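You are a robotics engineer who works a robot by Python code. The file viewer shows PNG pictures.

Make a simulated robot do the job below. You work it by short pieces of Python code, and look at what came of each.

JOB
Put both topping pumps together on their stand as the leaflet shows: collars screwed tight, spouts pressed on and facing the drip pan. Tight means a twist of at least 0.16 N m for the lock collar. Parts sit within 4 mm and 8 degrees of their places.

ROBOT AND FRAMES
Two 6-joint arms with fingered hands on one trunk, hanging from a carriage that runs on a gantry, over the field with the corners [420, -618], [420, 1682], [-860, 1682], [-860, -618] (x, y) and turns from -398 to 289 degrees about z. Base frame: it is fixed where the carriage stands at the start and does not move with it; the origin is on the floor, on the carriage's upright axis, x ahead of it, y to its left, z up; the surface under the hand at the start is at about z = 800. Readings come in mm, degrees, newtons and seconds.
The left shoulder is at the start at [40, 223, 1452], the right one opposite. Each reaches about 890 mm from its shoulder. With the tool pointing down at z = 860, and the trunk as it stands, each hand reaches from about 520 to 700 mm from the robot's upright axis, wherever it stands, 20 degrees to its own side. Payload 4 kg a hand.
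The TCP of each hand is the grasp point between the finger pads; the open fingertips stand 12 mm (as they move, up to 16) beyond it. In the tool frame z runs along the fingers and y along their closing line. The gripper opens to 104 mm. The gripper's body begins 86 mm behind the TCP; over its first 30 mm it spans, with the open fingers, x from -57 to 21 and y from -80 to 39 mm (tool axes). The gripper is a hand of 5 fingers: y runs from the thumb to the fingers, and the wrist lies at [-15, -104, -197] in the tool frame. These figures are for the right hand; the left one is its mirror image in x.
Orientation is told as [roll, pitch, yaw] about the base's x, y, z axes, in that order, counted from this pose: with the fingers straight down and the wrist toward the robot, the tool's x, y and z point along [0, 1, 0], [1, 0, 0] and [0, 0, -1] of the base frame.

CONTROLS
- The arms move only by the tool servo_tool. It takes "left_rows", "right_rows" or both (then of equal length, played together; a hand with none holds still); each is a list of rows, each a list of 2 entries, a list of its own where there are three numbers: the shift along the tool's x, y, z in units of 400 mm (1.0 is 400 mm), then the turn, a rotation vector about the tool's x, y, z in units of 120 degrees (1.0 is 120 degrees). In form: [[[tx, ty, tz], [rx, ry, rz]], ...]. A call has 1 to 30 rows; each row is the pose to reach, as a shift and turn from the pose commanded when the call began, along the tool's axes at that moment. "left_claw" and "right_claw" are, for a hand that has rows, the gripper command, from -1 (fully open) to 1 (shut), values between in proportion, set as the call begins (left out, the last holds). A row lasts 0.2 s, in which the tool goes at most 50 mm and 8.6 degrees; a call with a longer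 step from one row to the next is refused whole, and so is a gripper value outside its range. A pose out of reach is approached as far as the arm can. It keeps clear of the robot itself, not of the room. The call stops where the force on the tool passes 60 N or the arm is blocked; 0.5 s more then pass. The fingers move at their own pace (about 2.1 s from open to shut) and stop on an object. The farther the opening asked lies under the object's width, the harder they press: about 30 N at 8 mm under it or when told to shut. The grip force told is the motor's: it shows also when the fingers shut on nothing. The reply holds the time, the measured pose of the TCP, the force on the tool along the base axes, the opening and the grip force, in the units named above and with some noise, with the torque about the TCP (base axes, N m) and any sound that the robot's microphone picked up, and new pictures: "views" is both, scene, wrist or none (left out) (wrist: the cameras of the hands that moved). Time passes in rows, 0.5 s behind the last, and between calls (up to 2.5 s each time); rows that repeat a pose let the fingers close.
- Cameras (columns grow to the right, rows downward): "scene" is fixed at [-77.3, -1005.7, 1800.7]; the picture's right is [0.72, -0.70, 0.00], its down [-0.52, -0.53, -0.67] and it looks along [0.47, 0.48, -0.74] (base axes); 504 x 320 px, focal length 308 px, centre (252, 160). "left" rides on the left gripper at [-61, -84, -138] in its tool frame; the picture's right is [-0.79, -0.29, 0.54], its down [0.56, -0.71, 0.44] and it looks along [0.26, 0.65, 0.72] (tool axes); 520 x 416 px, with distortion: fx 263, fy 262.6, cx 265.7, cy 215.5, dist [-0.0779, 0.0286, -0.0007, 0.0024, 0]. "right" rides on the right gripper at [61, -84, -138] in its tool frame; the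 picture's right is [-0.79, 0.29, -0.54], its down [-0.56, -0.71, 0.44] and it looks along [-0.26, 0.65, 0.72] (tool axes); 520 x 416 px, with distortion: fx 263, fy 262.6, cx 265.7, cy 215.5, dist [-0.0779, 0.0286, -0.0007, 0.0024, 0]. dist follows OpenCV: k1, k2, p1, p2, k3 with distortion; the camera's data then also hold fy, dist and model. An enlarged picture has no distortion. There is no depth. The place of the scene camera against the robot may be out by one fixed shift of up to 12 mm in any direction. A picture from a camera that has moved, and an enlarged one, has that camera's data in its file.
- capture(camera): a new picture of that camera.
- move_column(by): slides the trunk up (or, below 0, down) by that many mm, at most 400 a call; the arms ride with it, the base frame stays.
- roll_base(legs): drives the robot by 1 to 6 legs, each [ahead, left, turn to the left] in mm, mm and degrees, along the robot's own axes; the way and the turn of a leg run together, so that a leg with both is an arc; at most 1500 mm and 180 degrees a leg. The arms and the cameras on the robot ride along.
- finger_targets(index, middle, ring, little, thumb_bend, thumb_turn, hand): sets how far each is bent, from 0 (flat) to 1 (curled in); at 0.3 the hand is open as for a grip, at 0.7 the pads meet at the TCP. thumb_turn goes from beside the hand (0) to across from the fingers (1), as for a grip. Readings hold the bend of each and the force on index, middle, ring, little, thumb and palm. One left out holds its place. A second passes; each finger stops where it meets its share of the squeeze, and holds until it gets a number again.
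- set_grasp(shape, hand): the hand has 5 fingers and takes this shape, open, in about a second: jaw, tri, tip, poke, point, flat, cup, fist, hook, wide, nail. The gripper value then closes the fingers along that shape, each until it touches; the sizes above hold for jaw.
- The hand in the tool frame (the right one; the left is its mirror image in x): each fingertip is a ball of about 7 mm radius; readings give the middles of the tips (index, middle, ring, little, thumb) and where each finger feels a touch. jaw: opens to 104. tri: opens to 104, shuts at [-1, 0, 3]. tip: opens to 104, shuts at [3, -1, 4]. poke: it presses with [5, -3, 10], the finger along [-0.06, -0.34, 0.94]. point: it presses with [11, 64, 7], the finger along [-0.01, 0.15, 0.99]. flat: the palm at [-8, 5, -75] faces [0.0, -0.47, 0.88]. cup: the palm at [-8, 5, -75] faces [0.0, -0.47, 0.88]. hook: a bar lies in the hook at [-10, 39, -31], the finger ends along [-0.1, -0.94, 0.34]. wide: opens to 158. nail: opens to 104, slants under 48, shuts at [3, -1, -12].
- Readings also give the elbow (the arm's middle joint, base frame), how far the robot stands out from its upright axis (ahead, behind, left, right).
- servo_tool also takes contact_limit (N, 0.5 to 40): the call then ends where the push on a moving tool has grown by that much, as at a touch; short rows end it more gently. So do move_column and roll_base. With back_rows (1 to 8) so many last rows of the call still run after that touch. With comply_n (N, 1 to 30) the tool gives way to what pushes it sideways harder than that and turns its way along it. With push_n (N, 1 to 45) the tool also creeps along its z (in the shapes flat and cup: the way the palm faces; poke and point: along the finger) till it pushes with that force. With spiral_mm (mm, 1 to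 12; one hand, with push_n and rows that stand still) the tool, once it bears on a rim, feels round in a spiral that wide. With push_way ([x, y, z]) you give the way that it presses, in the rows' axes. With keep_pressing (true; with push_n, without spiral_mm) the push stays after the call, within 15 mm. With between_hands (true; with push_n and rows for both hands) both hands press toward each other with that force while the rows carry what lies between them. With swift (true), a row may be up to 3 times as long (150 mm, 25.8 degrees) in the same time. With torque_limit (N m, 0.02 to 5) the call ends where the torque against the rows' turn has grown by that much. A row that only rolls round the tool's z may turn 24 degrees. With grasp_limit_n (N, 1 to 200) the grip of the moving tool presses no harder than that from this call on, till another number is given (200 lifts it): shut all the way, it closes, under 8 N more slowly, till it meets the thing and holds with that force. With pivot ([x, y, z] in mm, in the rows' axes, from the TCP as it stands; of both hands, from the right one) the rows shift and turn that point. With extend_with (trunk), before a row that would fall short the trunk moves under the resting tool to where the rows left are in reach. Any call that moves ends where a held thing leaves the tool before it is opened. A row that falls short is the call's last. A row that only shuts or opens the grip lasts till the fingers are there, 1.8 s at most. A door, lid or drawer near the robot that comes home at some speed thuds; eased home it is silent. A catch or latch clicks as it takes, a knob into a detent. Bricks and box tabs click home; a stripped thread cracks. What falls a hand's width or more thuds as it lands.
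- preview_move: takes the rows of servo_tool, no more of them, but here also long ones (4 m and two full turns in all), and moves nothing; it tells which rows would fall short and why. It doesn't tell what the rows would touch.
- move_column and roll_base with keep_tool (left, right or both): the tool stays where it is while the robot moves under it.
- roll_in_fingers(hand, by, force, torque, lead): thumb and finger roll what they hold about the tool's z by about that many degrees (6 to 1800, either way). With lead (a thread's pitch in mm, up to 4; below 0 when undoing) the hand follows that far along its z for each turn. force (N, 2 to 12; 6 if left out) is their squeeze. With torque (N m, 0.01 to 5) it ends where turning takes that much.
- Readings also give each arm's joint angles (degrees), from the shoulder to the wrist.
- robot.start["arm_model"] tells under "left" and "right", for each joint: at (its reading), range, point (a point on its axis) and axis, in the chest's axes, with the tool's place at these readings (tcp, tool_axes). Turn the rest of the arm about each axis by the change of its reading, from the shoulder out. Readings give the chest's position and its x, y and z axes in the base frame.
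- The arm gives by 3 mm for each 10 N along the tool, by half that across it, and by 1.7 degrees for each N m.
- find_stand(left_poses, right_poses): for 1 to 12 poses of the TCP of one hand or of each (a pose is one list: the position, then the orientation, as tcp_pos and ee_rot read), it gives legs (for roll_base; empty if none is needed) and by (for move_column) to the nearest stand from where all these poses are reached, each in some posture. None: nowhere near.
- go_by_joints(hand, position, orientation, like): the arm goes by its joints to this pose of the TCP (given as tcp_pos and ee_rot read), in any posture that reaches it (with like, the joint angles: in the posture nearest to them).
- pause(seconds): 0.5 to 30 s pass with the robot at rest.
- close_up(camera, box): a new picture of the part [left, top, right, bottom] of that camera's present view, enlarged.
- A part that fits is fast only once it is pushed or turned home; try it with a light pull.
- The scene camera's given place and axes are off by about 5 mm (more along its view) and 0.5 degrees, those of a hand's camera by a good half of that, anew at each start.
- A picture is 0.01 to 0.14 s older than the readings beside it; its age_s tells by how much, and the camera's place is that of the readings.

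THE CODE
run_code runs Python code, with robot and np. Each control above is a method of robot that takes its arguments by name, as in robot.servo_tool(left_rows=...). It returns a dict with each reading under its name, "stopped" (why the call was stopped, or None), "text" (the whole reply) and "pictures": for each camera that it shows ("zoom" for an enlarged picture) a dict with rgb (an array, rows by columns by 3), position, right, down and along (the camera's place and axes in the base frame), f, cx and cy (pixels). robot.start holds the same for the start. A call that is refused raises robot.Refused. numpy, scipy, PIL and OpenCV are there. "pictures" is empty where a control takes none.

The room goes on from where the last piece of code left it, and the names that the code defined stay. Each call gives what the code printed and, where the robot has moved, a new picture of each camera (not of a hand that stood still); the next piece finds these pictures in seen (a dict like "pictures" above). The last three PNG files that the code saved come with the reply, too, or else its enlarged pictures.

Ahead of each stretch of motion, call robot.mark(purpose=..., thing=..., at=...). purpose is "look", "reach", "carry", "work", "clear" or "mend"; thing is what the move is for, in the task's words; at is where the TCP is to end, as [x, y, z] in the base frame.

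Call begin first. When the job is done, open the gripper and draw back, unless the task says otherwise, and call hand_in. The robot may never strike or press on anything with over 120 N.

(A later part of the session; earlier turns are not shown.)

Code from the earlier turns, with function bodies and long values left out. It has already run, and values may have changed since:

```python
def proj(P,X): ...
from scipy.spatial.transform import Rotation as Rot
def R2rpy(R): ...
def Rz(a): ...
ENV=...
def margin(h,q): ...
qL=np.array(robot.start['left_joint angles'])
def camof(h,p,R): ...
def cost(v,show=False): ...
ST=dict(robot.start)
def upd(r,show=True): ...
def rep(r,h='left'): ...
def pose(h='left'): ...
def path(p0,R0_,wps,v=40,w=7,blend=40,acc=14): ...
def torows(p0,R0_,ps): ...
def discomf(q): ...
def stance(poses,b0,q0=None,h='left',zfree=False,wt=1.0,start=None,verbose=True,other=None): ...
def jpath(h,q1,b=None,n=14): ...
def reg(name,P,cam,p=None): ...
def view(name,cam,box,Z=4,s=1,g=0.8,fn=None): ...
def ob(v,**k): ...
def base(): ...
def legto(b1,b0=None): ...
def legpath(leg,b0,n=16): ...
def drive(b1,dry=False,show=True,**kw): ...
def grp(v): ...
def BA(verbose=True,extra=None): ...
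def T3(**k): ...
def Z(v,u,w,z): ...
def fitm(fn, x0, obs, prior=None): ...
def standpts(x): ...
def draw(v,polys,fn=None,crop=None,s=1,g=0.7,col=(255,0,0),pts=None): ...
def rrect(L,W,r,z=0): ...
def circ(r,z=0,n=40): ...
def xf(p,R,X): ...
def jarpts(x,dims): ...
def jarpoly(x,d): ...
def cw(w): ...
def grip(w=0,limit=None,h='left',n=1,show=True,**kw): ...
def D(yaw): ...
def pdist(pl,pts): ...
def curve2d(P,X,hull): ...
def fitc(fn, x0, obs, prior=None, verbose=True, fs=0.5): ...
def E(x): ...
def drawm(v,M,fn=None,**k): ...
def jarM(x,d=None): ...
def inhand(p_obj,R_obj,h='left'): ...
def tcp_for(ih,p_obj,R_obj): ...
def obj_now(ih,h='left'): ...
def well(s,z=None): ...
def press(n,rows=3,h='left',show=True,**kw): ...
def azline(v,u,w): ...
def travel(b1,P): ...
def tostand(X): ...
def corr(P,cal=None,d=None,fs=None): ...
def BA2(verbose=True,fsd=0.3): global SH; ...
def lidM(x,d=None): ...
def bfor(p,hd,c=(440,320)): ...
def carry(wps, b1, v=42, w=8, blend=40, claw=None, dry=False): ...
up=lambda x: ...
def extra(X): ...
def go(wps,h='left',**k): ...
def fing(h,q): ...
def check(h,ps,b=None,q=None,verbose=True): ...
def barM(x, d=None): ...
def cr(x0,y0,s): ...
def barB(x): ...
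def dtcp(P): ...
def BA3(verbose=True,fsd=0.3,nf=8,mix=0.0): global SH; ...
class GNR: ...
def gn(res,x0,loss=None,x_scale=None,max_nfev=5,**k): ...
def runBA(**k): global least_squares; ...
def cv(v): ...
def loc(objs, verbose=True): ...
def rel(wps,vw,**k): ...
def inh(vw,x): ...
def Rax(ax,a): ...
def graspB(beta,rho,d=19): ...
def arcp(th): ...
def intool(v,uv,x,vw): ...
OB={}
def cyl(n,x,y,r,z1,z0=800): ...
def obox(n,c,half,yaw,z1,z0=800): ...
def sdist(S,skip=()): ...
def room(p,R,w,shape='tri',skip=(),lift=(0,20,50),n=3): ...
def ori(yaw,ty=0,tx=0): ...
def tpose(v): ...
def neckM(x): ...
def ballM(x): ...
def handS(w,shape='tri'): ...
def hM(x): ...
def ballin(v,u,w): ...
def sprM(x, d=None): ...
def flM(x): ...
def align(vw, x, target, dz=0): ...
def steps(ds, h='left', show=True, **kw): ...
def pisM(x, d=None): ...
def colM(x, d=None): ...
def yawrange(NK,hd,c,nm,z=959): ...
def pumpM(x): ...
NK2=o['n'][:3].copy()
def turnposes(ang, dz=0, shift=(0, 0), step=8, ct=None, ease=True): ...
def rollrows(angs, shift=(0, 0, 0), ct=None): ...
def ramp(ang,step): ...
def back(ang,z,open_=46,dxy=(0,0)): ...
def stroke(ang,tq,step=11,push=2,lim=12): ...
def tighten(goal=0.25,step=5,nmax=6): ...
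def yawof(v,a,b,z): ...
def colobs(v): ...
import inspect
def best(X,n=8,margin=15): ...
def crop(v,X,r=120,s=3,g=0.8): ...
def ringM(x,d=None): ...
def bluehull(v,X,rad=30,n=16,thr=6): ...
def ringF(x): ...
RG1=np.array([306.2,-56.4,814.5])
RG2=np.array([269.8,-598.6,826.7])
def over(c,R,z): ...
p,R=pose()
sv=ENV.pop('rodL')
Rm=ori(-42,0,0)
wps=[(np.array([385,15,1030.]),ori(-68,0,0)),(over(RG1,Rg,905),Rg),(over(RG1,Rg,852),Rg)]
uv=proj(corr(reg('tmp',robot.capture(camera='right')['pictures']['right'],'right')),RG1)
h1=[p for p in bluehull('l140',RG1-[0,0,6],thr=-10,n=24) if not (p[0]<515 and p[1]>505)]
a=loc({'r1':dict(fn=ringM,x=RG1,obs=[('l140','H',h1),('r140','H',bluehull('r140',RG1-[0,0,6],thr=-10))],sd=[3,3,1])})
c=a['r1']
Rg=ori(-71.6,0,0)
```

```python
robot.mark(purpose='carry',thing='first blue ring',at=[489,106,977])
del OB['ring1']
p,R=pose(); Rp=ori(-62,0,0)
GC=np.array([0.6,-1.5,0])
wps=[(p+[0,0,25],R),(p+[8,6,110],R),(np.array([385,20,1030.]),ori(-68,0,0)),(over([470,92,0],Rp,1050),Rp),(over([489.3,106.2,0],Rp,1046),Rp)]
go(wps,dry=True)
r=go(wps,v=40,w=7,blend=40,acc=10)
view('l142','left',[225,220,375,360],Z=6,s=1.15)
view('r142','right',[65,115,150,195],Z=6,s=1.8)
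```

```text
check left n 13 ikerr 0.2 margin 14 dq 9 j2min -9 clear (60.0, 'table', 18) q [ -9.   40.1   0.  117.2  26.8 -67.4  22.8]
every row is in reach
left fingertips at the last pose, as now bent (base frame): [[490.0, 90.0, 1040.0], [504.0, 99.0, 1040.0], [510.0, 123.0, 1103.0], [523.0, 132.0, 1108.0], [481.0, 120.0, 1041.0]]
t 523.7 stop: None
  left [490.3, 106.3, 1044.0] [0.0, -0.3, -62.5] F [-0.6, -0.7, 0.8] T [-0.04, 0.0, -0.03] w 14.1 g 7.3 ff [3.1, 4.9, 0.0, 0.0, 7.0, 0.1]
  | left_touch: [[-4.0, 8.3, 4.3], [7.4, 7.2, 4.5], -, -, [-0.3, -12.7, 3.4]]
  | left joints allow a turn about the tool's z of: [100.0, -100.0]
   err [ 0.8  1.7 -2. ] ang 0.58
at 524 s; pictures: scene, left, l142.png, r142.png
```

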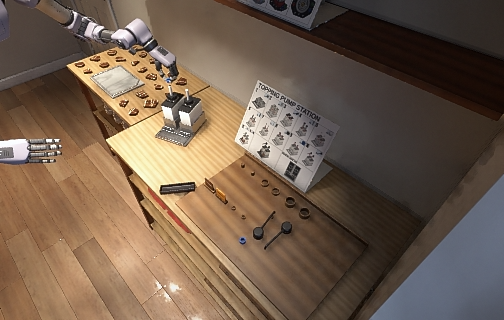

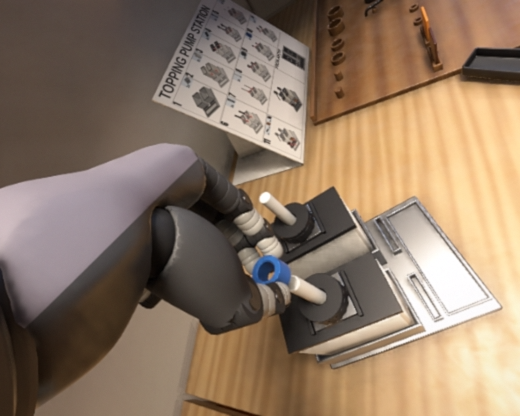

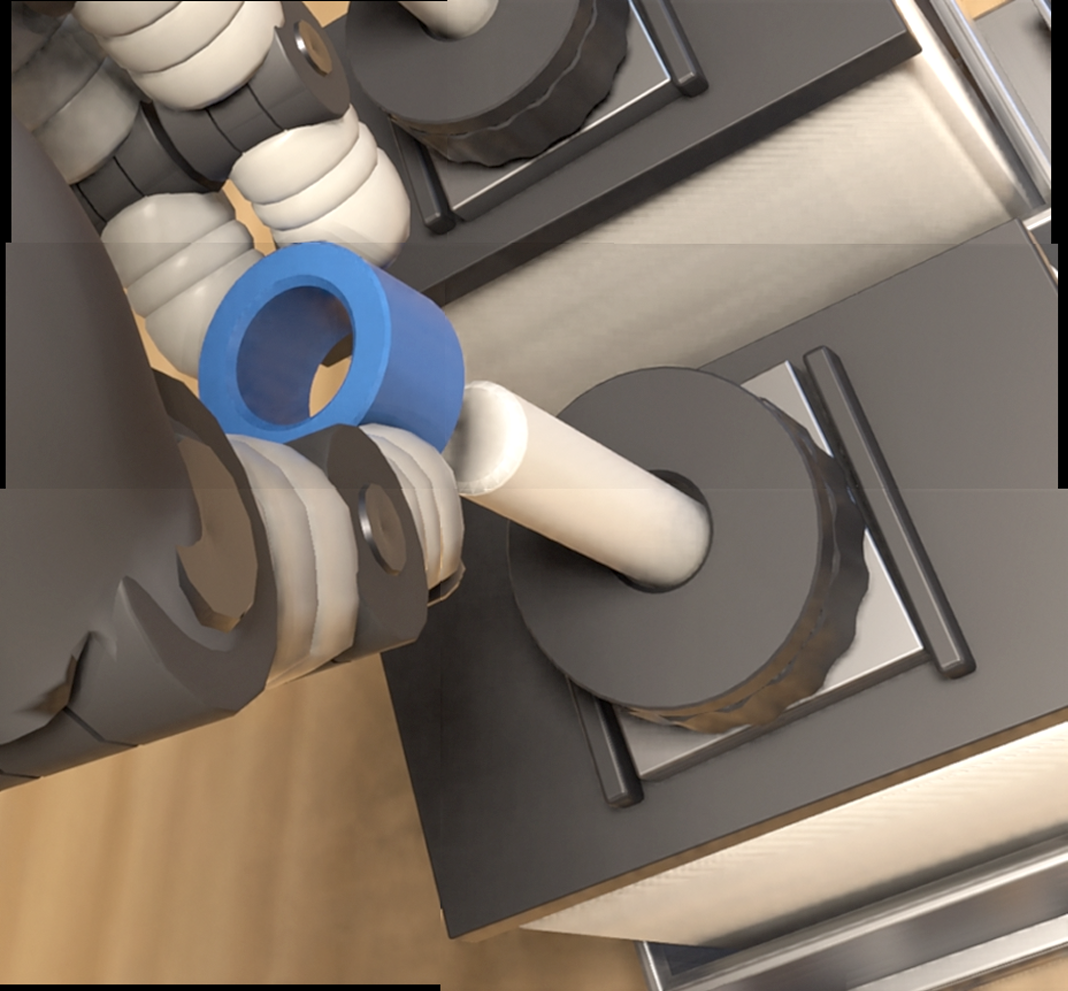

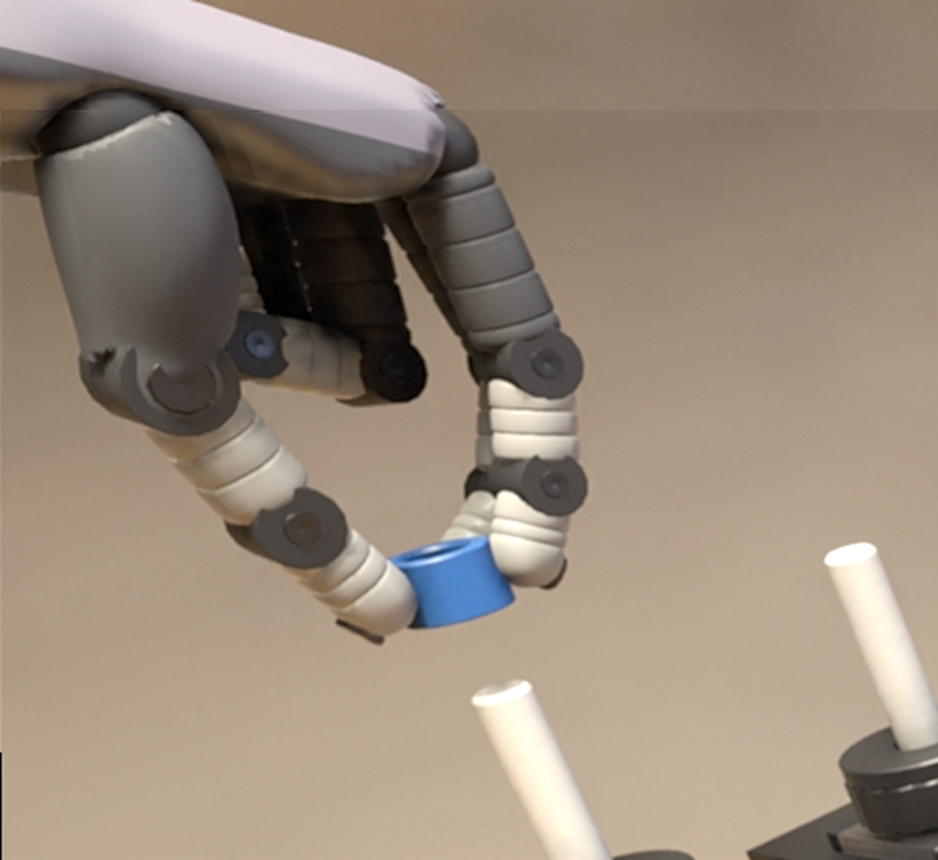

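```python
def rodM(x):
    R=E(np.r_[x[3:5],0]); f=lambda X:xf(x[:3],R,X)
    return dict(H=f(np.r_[circ(5.2,0),circ(5.95,-0.8),circ(5.95,-70)]),top=f(circ(5.95,-0.8)),Pt=f([[0,0,0]]))
p,R=pose(); c0=p+R@[0.6,-1.5,-2]
hl=[q for q in bluehull('l142',c0-[0,0,6],thr=10,n=28) if q[1]<420]
hr=[q for q in bluehull('r142',c0-[0,0,6],thr=10,n=24) if (q[0]>420 and q[1]>590) or (q[1]<552 and 400<q[0]<480)]
print(np.round(hl).tolist(),np.round(hr).tolist())
a=loc({'ring':dict(fn=ringM,x=np.r_[c0,0,0],obs=[('l142','H',hl),('r142','H',hr),('l142','hole',[(308,286),(347,305),(355,338),(343,382),(314,414),(275,425),(240,392),(237,360),(262,309)])]),
       'rod':dict(fn=rodM,x=[489.3,106,1015,0,0],obs=[('l142','H',[(483,381),(520,397),(600,440),(680,484),(470,496),(550,540),(630,580)]),('l142','top',[(512,392),(527,425),(519,466),(495,488)]),('r142','H',[(473,702),(508,785),(538,855),(532,688),(560,757),(597,850),(502,681)]),('r142','Pt',[(502,692)])],sd=[5,5,2,2,2])})
M={**{k+'1':v for k,v in ringM(a['ring']).items()},**rodM(a['rod'])}
drawm('l142',M,'a.png',crop=[150,200,760,640],s=1.6); drawm('r142',M,'b.png',crop=[330,480,680,860],s=2)
print(inh('l142',np.r_[a['ring'],0])[0], tpose('l142')[0],p)
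```

```text
[[464.0, 391.0], [459.0, 418.0], [211.0, 416.0], [199.0, 392.0], [198.0, 364.0], [204.0, 337.0], [215.0, 311.0], [229.0, 287.0], [248.0, 267.0], [271.0, 251.0], [297.0, 242.0], [325.0, 240.0], [351.0, 250.0], [376.0, 264.0], [399.0, 278.0], [423.0, 293.0], [444.0, 312.0], [457.0, 336.0], [464.0, 363.0]] [[513.0, 600.0], [502.0, 609.0], [488.0, 614.0], [475.0, 618.0], [461.0, 622.0], [447.0, 625.0], [432.0, 627.0], [414.0, 548.0], [428.0, 544.0], [442.0, 541.0], [456.0, 538.0], [470.0, 535.0]]
   big res rod r142 H [ 0.2  0.1  0.1  0.   0.2  0.6 -1.3]
ring [490.56, 107.64, 1047.06, 0.43, 1.14] sd [0.91, 0.67, 0.8, 1.01, 0.64]
rod [488.2, 107.46, 1015.42, 2.24, 3.74] sd [0.9, 0.66, 0.86, 0.47, 1.18]
[ 0.5 -2.1 -3.3] [ 491.1  105.5 1043.8] [ 490.3  106.3 1044. ]
at 524 s; pictures: a.png, b.png
```

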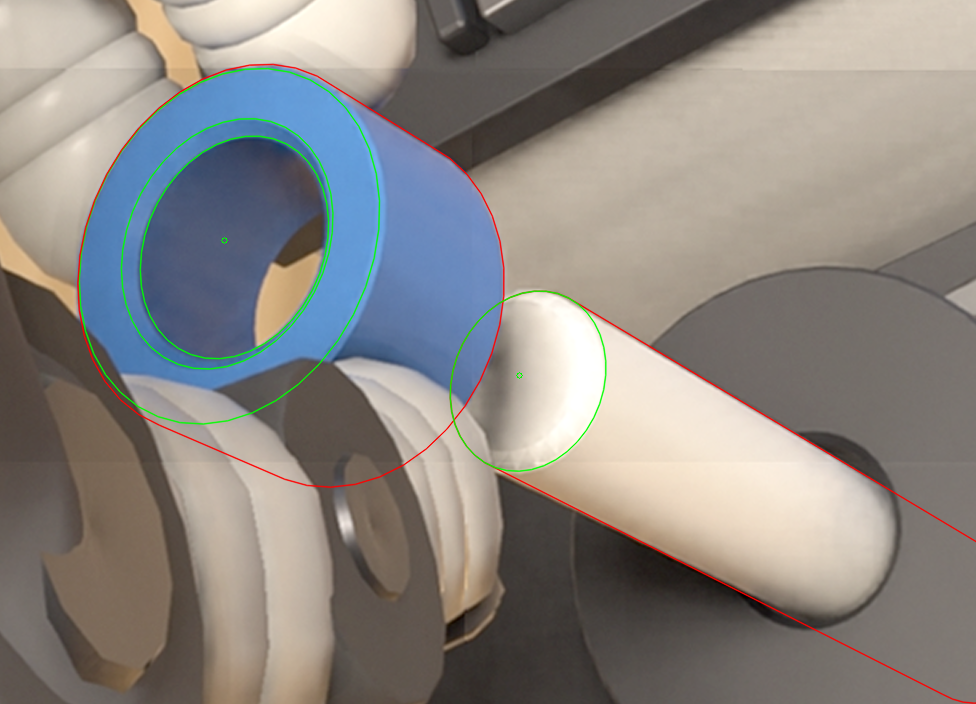

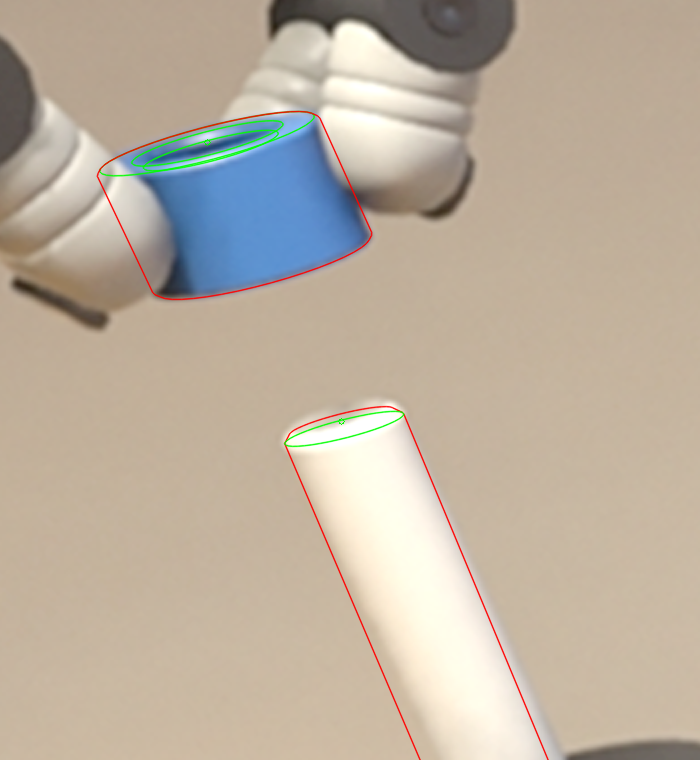

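```python
def rod2M(x):
    # x: collar top centre, rod top offset (dx,dy,dz); the rod stands on the piston 52 mm under the collar top
    M=colM(x[:3]); M['Hc']=M.pop('H'); M['ctop']=M.pop('top'); M['chole']=M.pop('hole'); M.pop('Pc')
    t=np.array(x[:3])+x[3:6]; b=np.array(x[:3])+[0,0,-52]; ax=(t-b)/np.linalg.norm(t-b)
    Q=Rot.align_vectors([ax],[[0,0,1]])[0].as_matrix(); f=lambda X:xf(t,Q,X)
    M['Hr']=f(np.r_[circ(5.4,0),circ(5.95,-0.6),circ(5.95,-70)]); M['rtop']=f(circ(5.95,-0.6)); M['Pt']=f([[0,0,0]]); return M
oR=[('l142','Hr',[(483,381),(520,397),(600,440),(680,484),(470,496),(550,540),(630,580)]),('l142','rtop',[(512,392),(527,425),(519,466),(495,488)]),('r142','Hr',[(473,702),(508,785),(538,855),(532,688),(560,757),(597,850),(502,682)]),('r142','Pt',[(502,691)]),
 ('l142','ctop',[(665,366),(600,382),(557,414),(508,535),(524,620),(570,677),(660,710),(730,692),(790,635),(820,545),(803,455),(745,389)]),('l142','chole',[(668,470),(703,490),(713,527),(700,568),(660,592),(630,581)])]
oG=[('l142','H',hl),('r142','H',hr),('l142','hole',[(308,286),(347,305),(355,338),(343,382),(314,414),(275,425),(240,392),(237,360),(262,309)])]
a=loc({'ring':dict(fn=ringM,x=np.r_[c0,0,0],obs=oG),'rod':dict(fn=rod2M,x=[489.3,106,964.6,0,0,50.5],obs=oR,sd=[5,5,1,1.5,1.5,1])})
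M={**{k+'1':v for k,v in ringM(a['ring']).items()},**rod2M(a['rod'])}
drawm('l142',M,'a.png',crop=[150,200,900,760],s=1.3); drawm('r142',M,'b.png',crop=[330,480,720,860],s=2)
rb=a['ring'][:3]-E(np.r_[a['ring'][3:5],0])[:,2]*13.8; rt=a['rod'][:3]+a['rod'][3:6]; print(rb,rt,rt-rb)
```

```text
big res rod r142 Hr [ 1.  -0.4 -1.4 -0.7  0.5  2.2 -0.3]
   big res rod r142 Pt [-1.3 -0.1]
ring [490.5, 107.75, 1046.72, 0.47, 1.1] sd [0.9, 0.67, 0.78, 1.01, 0.65]
rod [488.98, 106.92, 965.85, -0.85, 0.78, 49.44] sd [0.84, 0.68, 0.78, 0.42, 0.26, 0.78]
[ 490.2  107.9 1032.9] [ 488.1  107.7 1015.3] [ -2.1  -0.2 -17.6]
at 524 s; pictures: a.png, b.png
```

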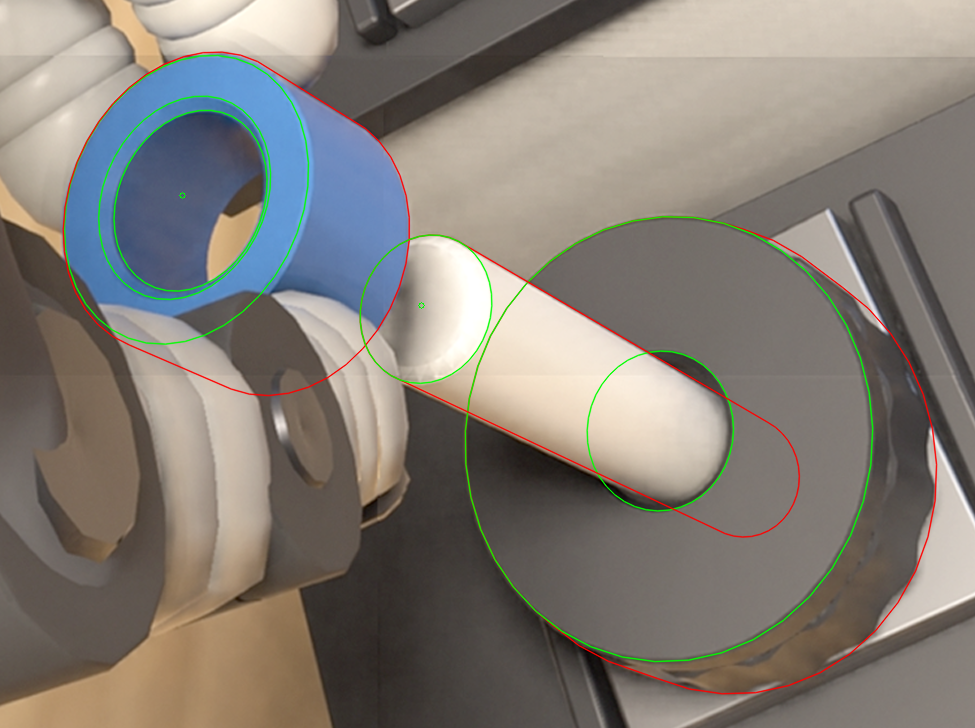

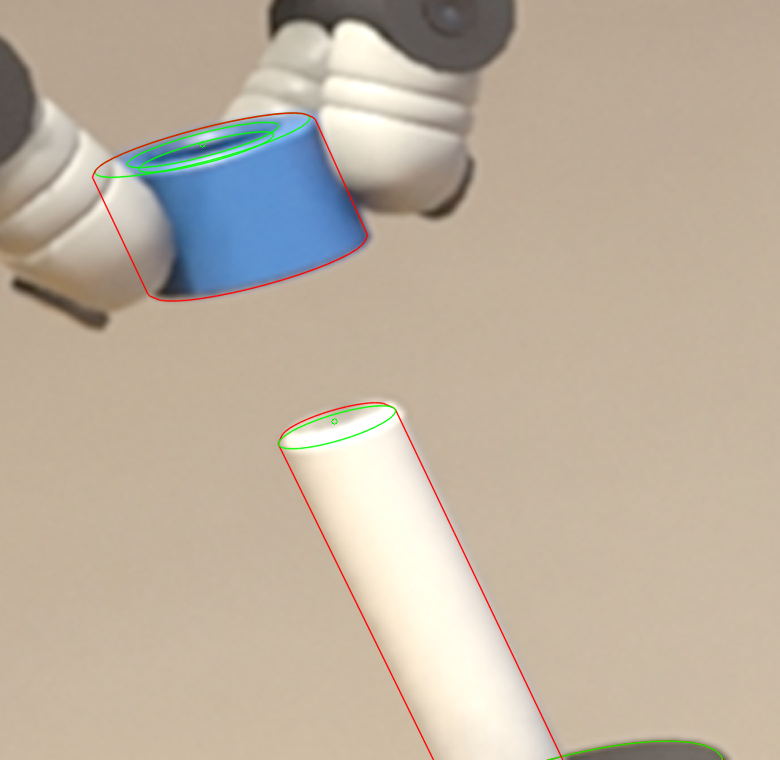

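```python
d=np.array([-2.1,-0.3,0])
r=steps([d*0.7+[0,0,-4],d+[0,0,-9],d+[0,0,-13],d+[0,0,-16],d+[0,0,-19],d+[0,0,-22],d+[0,0,-26]],contact_limit=1.8)
view('l143','left',[225,220,375,360],Z=6,s=1.15)
view('r143','right',[75,130,160,210],Z=6,s=1.8)
```

```text
t 525.5 stop: None
  left [488.6, 103.1, 1017.8] [0.0, -0.3, -62.5] F [-0.3, -0.2, -0.2] T [-0.03, -0.01, -0.02] w 13.3 g 7.4 ff [3.3, 4.6, 0.0, 0.0, 6.9, 0.1]
  | left_touch: [[-4.7, 7.9, 3.7], [6.8, 6.8, 4.2], -, -, [0.6, -12.1, 2.6]]
  | left joints allow a turn about the tool's z of: [110.0, -110.0]
at 526 s; pictures: scene, left, l143.png, r143.png
```

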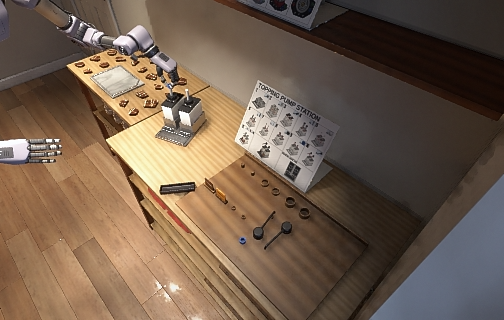

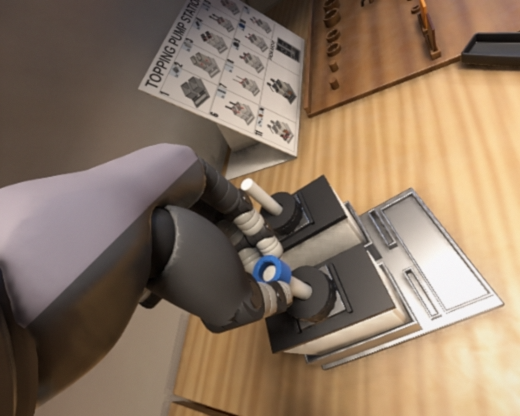

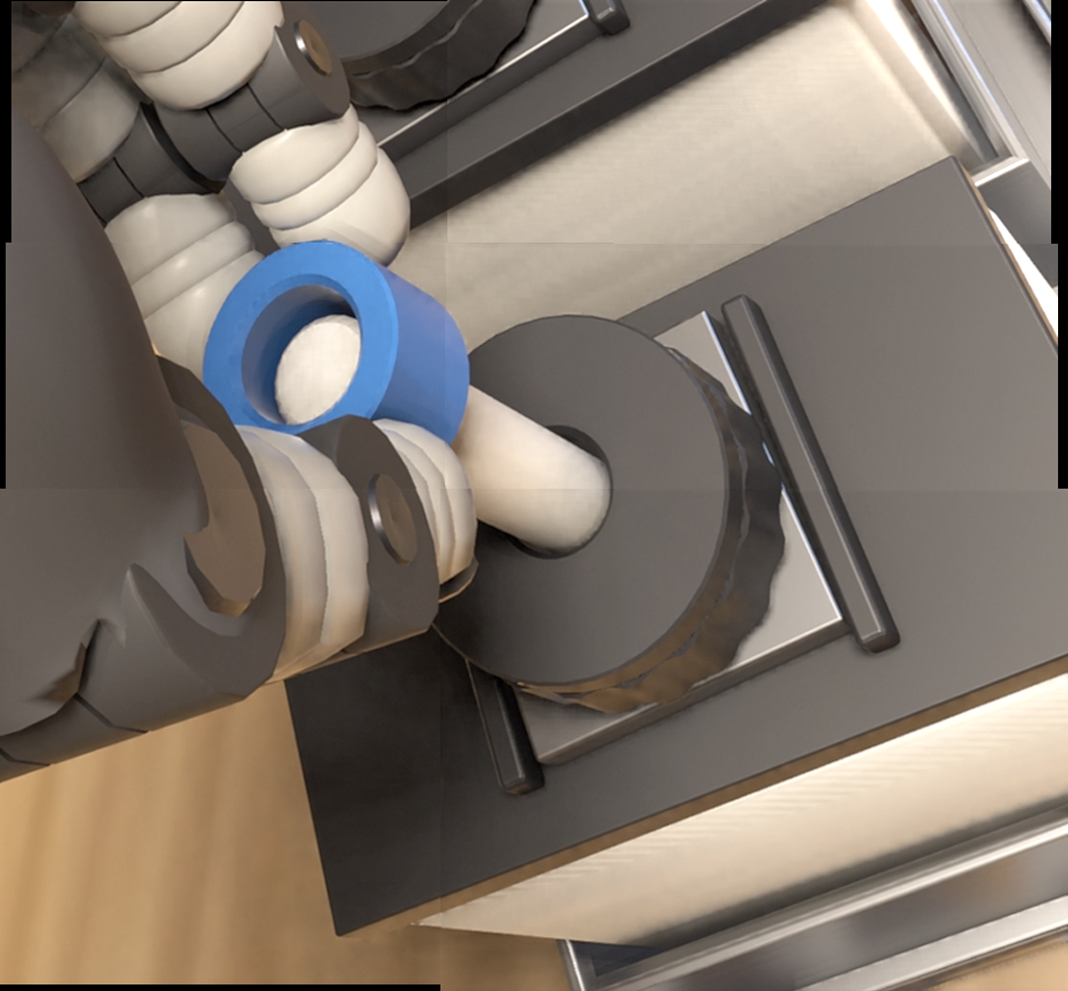

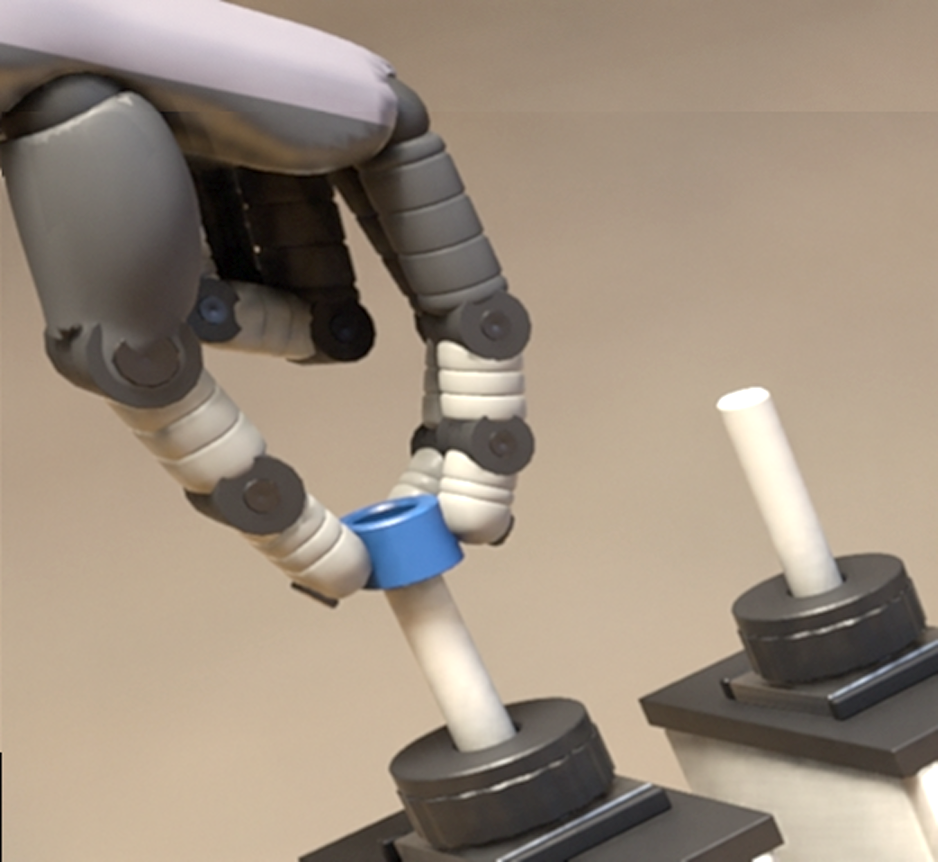

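```python
r=steps([[0.1*k,0.1*k,-z] for k,z in enumerate([5,10,15,20,25,30,34,37,39.5,41.5,43])],contact_limit=2.0)
view('r144','right',[75,140,160,220],Z=6,s=1.8)
```

```text
t 528.3 stop: stopped in row 11 (left hand): the force on the tool changed by as much as was asked; the commanded pose now lies on the row's line, as far along as the tool got
  left [488.3, 104.7, 977.7] [0.1, -0.3, -62.5] F [-0.8, -0.2, 0.4] T [0.0, -0.02, -0.01] w 12.2 g 7.2 ff [3.2, 4.5, 0.1, 0.0, 6.9, 0.0]
  | left_touch: [[-4.2, 7.6, 4.4], [7.1, 6.7, 3.9], -, -, [0.3, -11.8, 3.9]]
  | left joints allow a turn about the tool's z of: [110.0, -120.0]
  | stopped in row 11 (left hand): the force on the tool changed by as much as was asked; the commanded pose now lies on the row's line, as far along as the tool got
at 528 s; pictures: scene, left, r144.png
```

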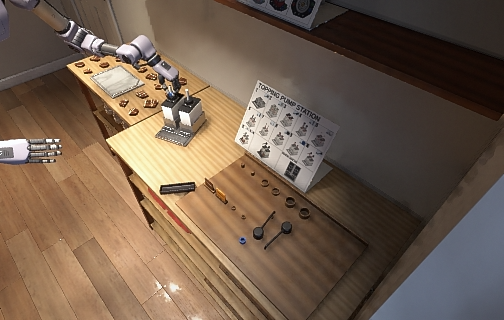

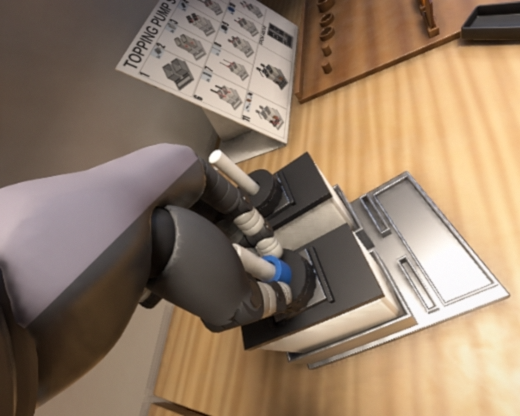

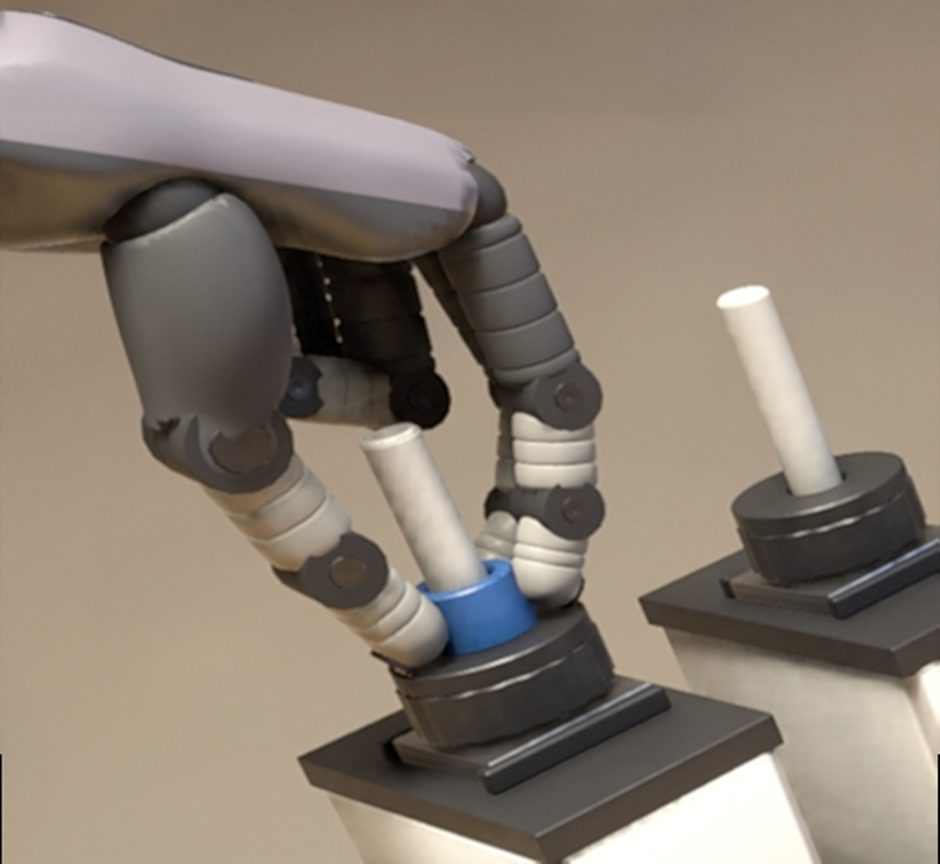

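```python
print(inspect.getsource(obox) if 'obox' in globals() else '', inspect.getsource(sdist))
OB['tube1']=('b',np.array([385.,-602.]),np.array([52.,4.5]),15,800,835); OB['tube2']=('b',np.array([355.,-681.]),np.array([52.,4.5]),9,800,835)
GC=np.array([0.7,-1.2,0])
for hd,yaw in [(-66,-70),(-72,-75),(-66,-60)]:
    b1=bfor(RG2,hd,(455,350)); Rg=ori(yaw,0,0); print(b1, room(over(RG2,Rg,825),Rg,38,skip=('ring2',)))
    check('left',[(over(RG2,Rg,1000),Rg),(over(RG2,Rg,825),Rg)],b1,q=qL)
    drive(b1,dry=True)
```

```text
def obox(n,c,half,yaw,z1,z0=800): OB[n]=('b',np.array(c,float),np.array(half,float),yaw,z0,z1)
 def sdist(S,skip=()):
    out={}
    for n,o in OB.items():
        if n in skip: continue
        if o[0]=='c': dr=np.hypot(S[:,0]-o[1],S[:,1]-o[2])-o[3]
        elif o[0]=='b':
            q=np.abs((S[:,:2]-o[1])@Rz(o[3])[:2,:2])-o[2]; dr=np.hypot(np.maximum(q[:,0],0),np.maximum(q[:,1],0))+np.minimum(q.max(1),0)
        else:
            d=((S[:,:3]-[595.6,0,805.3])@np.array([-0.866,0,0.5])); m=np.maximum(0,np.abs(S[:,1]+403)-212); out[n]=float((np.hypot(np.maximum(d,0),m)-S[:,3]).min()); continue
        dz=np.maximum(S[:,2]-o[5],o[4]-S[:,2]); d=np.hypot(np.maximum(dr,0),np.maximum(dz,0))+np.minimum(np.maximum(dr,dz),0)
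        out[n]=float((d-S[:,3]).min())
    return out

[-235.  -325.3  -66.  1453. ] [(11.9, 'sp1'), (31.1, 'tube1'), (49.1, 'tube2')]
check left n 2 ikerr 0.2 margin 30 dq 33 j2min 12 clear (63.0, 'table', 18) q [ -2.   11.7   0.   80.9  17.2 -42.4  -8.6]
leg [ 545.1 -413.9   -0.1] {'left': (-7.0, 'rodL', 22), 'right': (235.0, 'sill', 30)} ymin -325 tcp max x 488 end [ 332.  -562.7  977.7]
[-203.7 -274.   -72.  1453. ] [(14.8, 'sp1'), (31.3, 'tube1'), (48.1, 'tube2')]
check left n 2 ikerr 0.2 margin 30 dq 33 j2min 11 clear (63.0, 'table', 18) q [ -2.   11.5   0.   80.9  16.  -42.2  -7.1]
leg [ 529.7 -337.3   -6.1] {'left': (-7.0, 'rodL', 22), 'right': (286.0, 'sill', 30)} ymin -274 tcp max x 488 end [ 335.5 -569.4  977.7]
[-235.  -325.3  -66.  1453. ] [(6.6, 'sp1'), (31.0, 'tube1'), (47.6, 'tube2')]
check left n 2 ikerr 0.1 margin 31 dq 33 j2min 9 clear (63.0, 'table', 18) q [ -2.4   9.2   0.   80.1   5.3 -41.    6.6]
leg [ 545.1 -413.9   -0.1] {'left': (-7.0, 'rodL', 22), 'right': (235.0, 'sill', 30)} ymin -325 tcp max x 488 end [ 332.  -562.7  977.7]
at 528 s; pictures: none, as the robot has not moved
```

```python
robot.mark(purpose='clear',thing='first blue ring',at=[488,105,1043])
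p,R=pose()
r=upd(robot.servo_tool(left_rows=torows(p,R,[(p+[0,0,0.8],R),(p+[0,0,1.5],R)]),left_claw=cw(36)))
b1=bfor(RG2,-72,(455,350)); Rg=ori(-75,0,0)
T=travel(b1,(over(RG2,Rg,1046),Rg)); print(T[0],R2rpy(T[1]))
robot.mark(purpose='reach',thing='second blue ring',at=[270,-599,825])
sv=ENV.pop('rodL')
go([(p+[0,0,30],R),(p+[0,0,68],R),T],v=36,w=6,blend=14,show=False)
ENV['rodL']=sv
drive(b1,show=False); rep(ST); print(base())
r=go([(over(RG2,Rg,864),Rg)],v=42)
view('l145','left',[225,220,375,360],Z=6,s=1.15)
def rbox(X,l=45,t=50,r_=45,b=20):
    uv=proj(corr(reg('tmp',robot.capture(camera='right')['pictures']['right'],'right')),np.array(X,float)); print(uv); return [uv[0]-l,uv[1]-t,uv[0]+r_,uv[1]+b]
view('r145','right',rbox(RG2,60,50,60,25),Z=6,s=1.4)
```

```text
t 530.4 stop: None
  left [489.3, 106.7, 979.5] [0.1, -0.4, -62.5] F [-0.3, 0.3, -0.3] T [0.0, 0.02, -0.01] w 33.9 g 0.0 ff [0.1, 0.0, 0.0, 0.0, 0.0, 0.1]
  | left joints allow a turn about the tool's z of: [110.0, -120.0]
[ 426.    67.3 1046. ] [  0.    0.  -68.9]
   err [-2.  -2.1  0.6] ang 0.25
leg [ 529.7 -337.2   -6.1] {'left': (59.0, 'rodL', 22), 'right': (286.0, 'sill', 30)} ymin -274 tcp max x 424 end [ 267.4 -601.7 1046.6]
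t 535.6 stop: None
  left [280.4, -600.5, 1045.9] [-0.1, 0.2, -74.1] F [-0.5, -0.1, 0.0] T [-0.01, -0.03, 0.01] w 34.1 g 0.1 ff [0.0, 0.0, 0.0, 0.0, 0.1, 0.0]
[-194.4 -276.9  -71.4 1450.9]
t 537.5 stop: None
  left [268.5, -600.3, 864.5] [-0.2, 0.0, -75.3] F [1.1, -0.1, 0.3] T [0.01, 0.02, 0.01] w 34.1 g 0.2 ff [0.0, 0.1, 0.0, 0.0, 0.0, 0.0]
  | left joints allow a turn about the tool's z of: [160.0, -170.0]
   err [-0.9 -0.4  0.5] ang 0.36
[161.8 253.2]
at 537 s; pictures: scene, right, left, l145.png, r145.png
```

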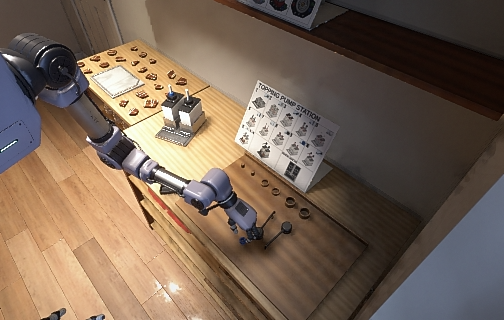

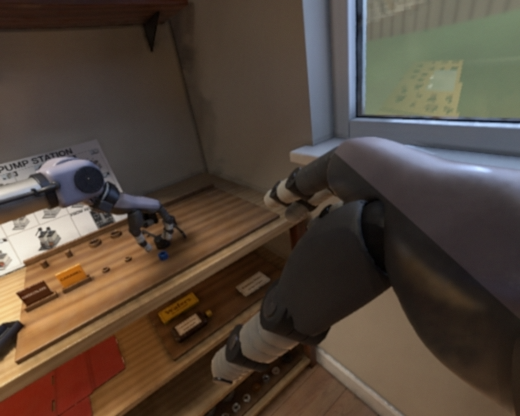

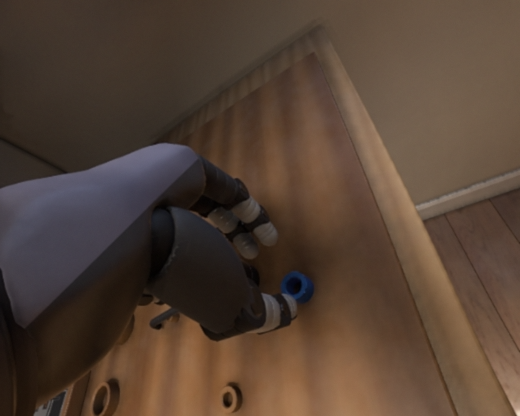

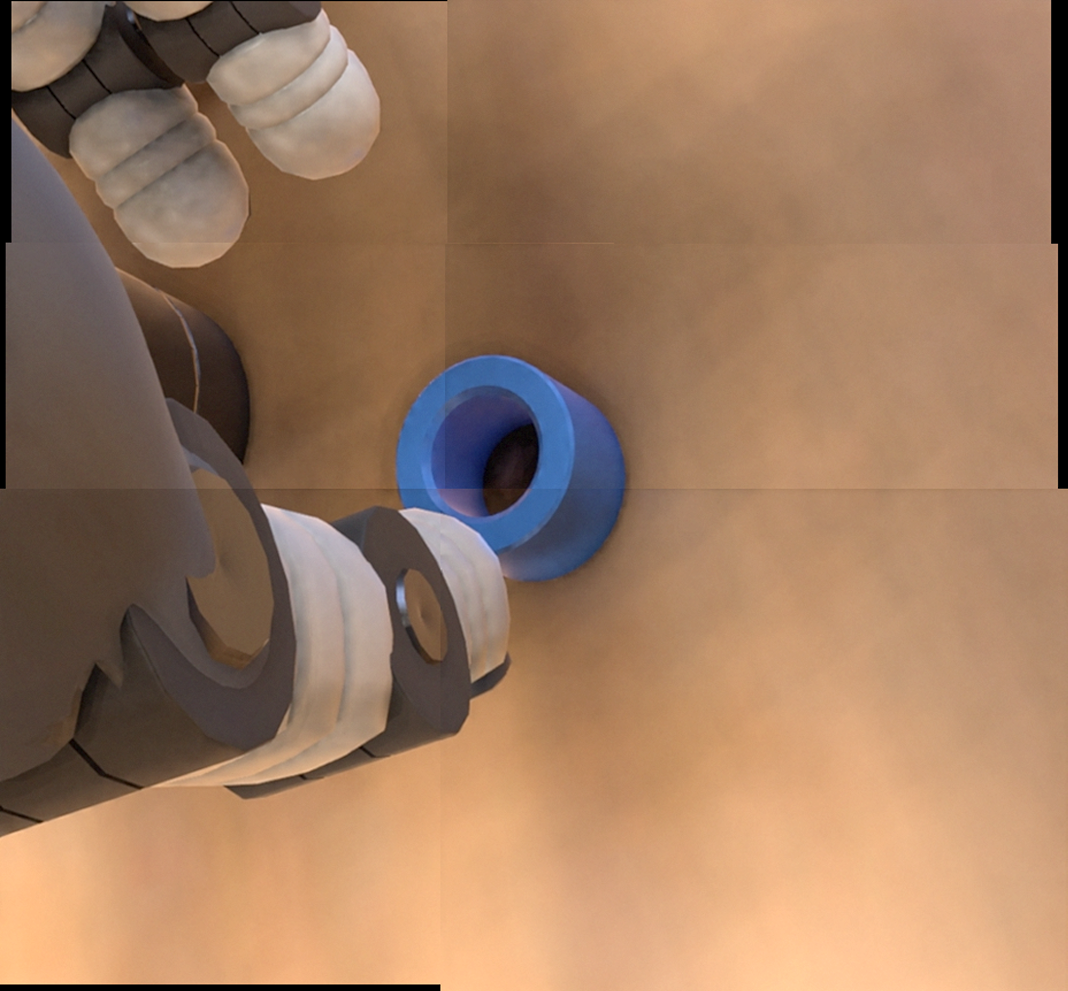

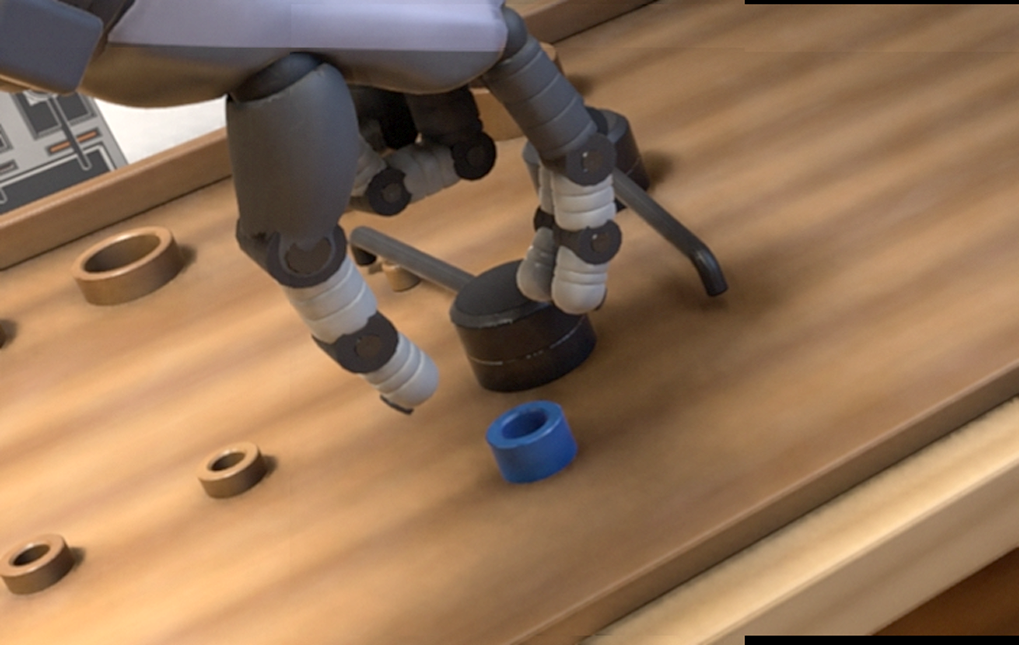

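```python
h1=[p for p in bluehull('l145',RG2-[0,0,6],thr=-10,n=24) if not (p[0]<515 and p[1]>500)]
a=loc({'r2':dict(fn=ringM,x=RG2,obs=[('l145','H',h1),('r145','H',bluehull('r145',RG2-[0,0,6],thr=-10))],sd=[3,3,1])})
c=a['r2']; pt,Rt=tpose('l145'); print(pt,pose()[0])
view('r145c','right',[150,255,290,350],Z=5,s=1.0)
Rg=ori(-75.3,0,0); GC=np.array([0.7,-0.7,0])
r=rel([(over(c,Rg,c[2]+3),Rg)],'l145',v=18,show=False)
r=steps([[0,0,-2],[0,0,-4],[0,0,-6],[0,0,-7]],contact_limit=2.0)
r=grip(0,limit=7,n=5,push_n=2)
view('l146','left',[225,220,375,360],Z=6,s=1.15)
```

```text
r2 [268.23, -597.7, 828.05] sd [0.9, 0.7, 0.82]
[ 268.2 -599.9  862.7] [ 268.5 -600.3  864.5]
   err [-0.1 -1.5  0.4] ang 0.21
t 539.6 stop: None
  left [267.9, -600.4, 826.2] [-0.2, 0.0, -75.3] F [0.4, -0.2, -0.5] T [-0.01, -0.02, 0.01] w 34.1 g 0.0 ff [0.0, 0.1, 0.0, 0.1, 0.0, 0.1]
  | left joints allow a turn about the tool's z of: [100.0, -150.0]
t 542.4 stop: None
  left [268.5, -599.8, 826.2] [-0.2, 0.0, -75.3] F [-0.1, 0.7, 1.0] T [-0.01, -0.03, -0.02] w 13.9 g 7.3 ff [3.3, 4.4, 0.0, 0.0, 7.4, 0.1]
  | left_touch: [[-3.9, 9.1, 3.8], [7.1, 9.4, 4.3], -, -, [-0.1, -10.2, 3.1]]
  | left joints allow a turn about the tool's z of: [100.0, -150.0]
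at 542 s; pictures: scene, left, r145c.png, l146.png
```

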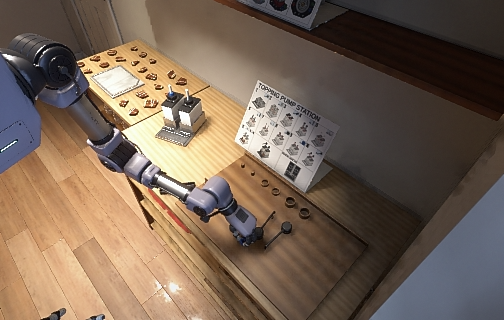

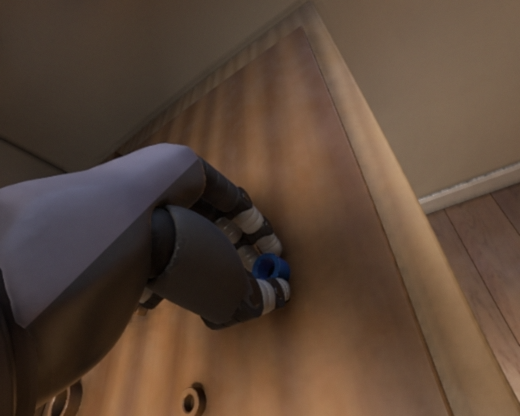

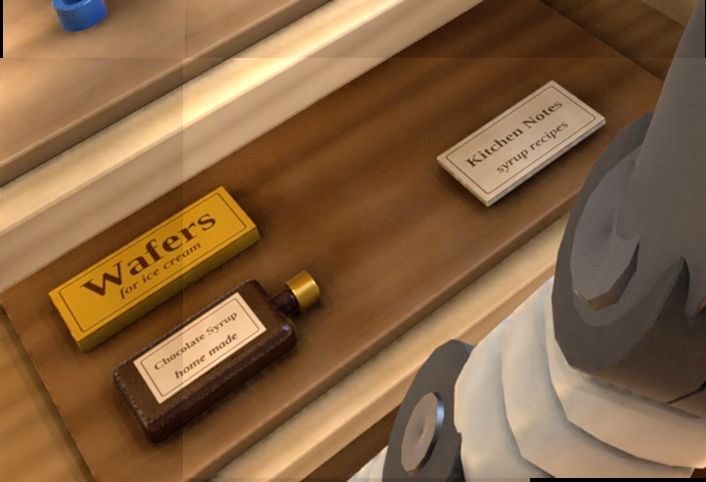

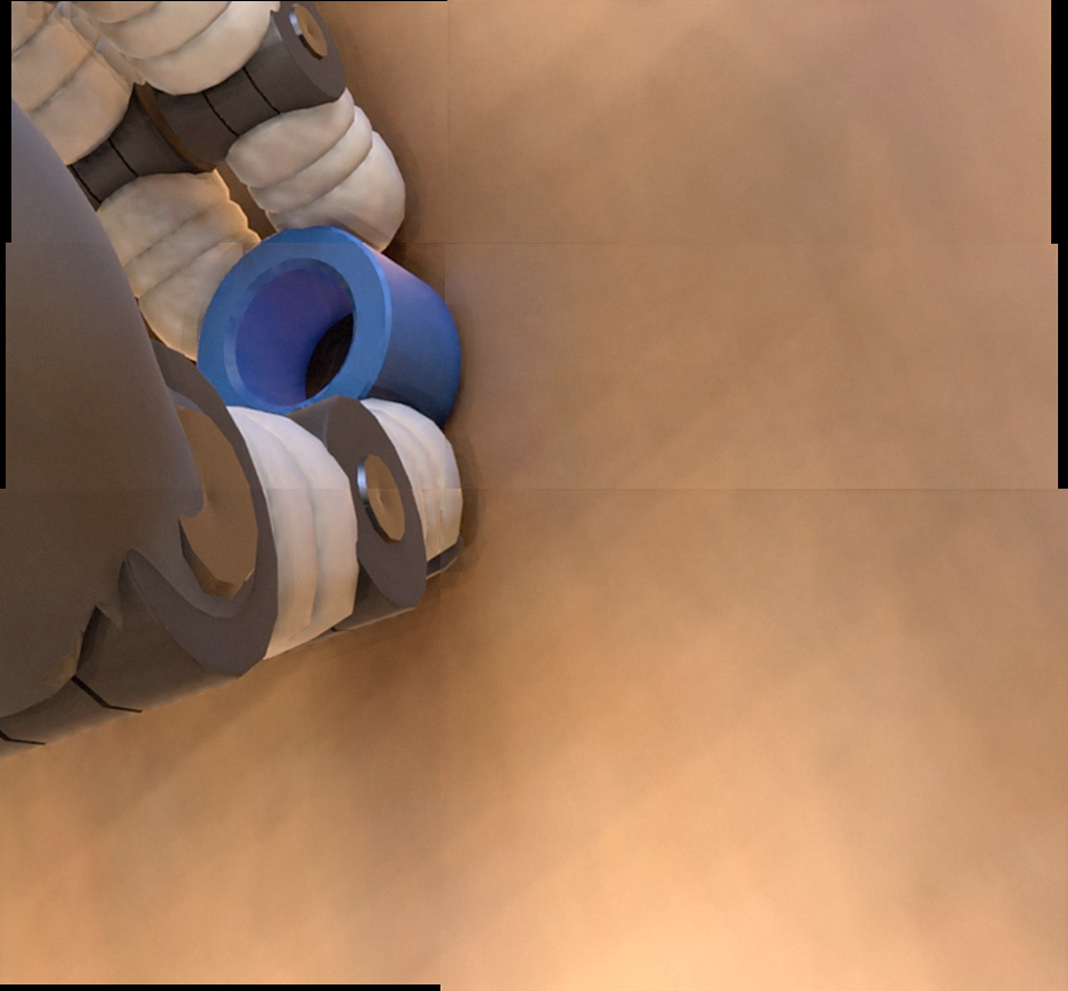

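```python
robot.mark(purpose='carry',thing='second blue ring',at=[523,22,978])
del OB['ring2']
p,R=pose(); GC=np.array([0.7,-0.3,0])
b1=bfor(NK2,-66,(455,350)); Rp=ori(-66,0,0)
T=travel(b1,(over([522.5,22.5,0],Rp,1050),Rp)); print(b1,T[0],R2rpy(T[1]))
go([(p+[0,0,25],R),(p+[0,0,90],R),T],v=42,w=6,blend=25,acc=11,show=True)
view('r147','right',rbox((370,-645,830),55,35,55,35),Z=6,s=1.6)
robot.capture(camera='left')
uv=proj(corr(reg('tmp',robot.capture(camera='left')['pictures']['left'],'left')),np.array([[330,-616,830],[415,-672,830],[430,-590,825],[305,-690,825]],float)); print(uv)
```

```text
[  17.7  296.3  -66.  1453. ] [ 281.7 -598.2 1050. ] [  0.    0.  -71.4]
t 544.6 stop: None
  left [280.4, -597.3, 1048.3] [0.3, -0.1, -71.0] F [-0.4, 0.5, -0.2] T [-0.02, 0.01, 0.05] w 13.8 g 6.7 ff [3.5, 4.3, 0.1, 0.1, 7.0, 0.0]
  | left_touch: [[-3.7, 10.7, 4.1], [6.3, 9.5, 3.7], -, -, [-0.1, -8.8, 3.0]]
  | left joints allow a turn about the tool's z of: [100.0, -100.0]
   err [-1.3  0.9 -1.7] ang 0.53
[164.8 230. ]
[[323.6 309. ]
 [270.5 281.3]
 [265.4 335.9]
 [334.3 256.5]]
at 545 s; pictures: scene, left, r147.png
```

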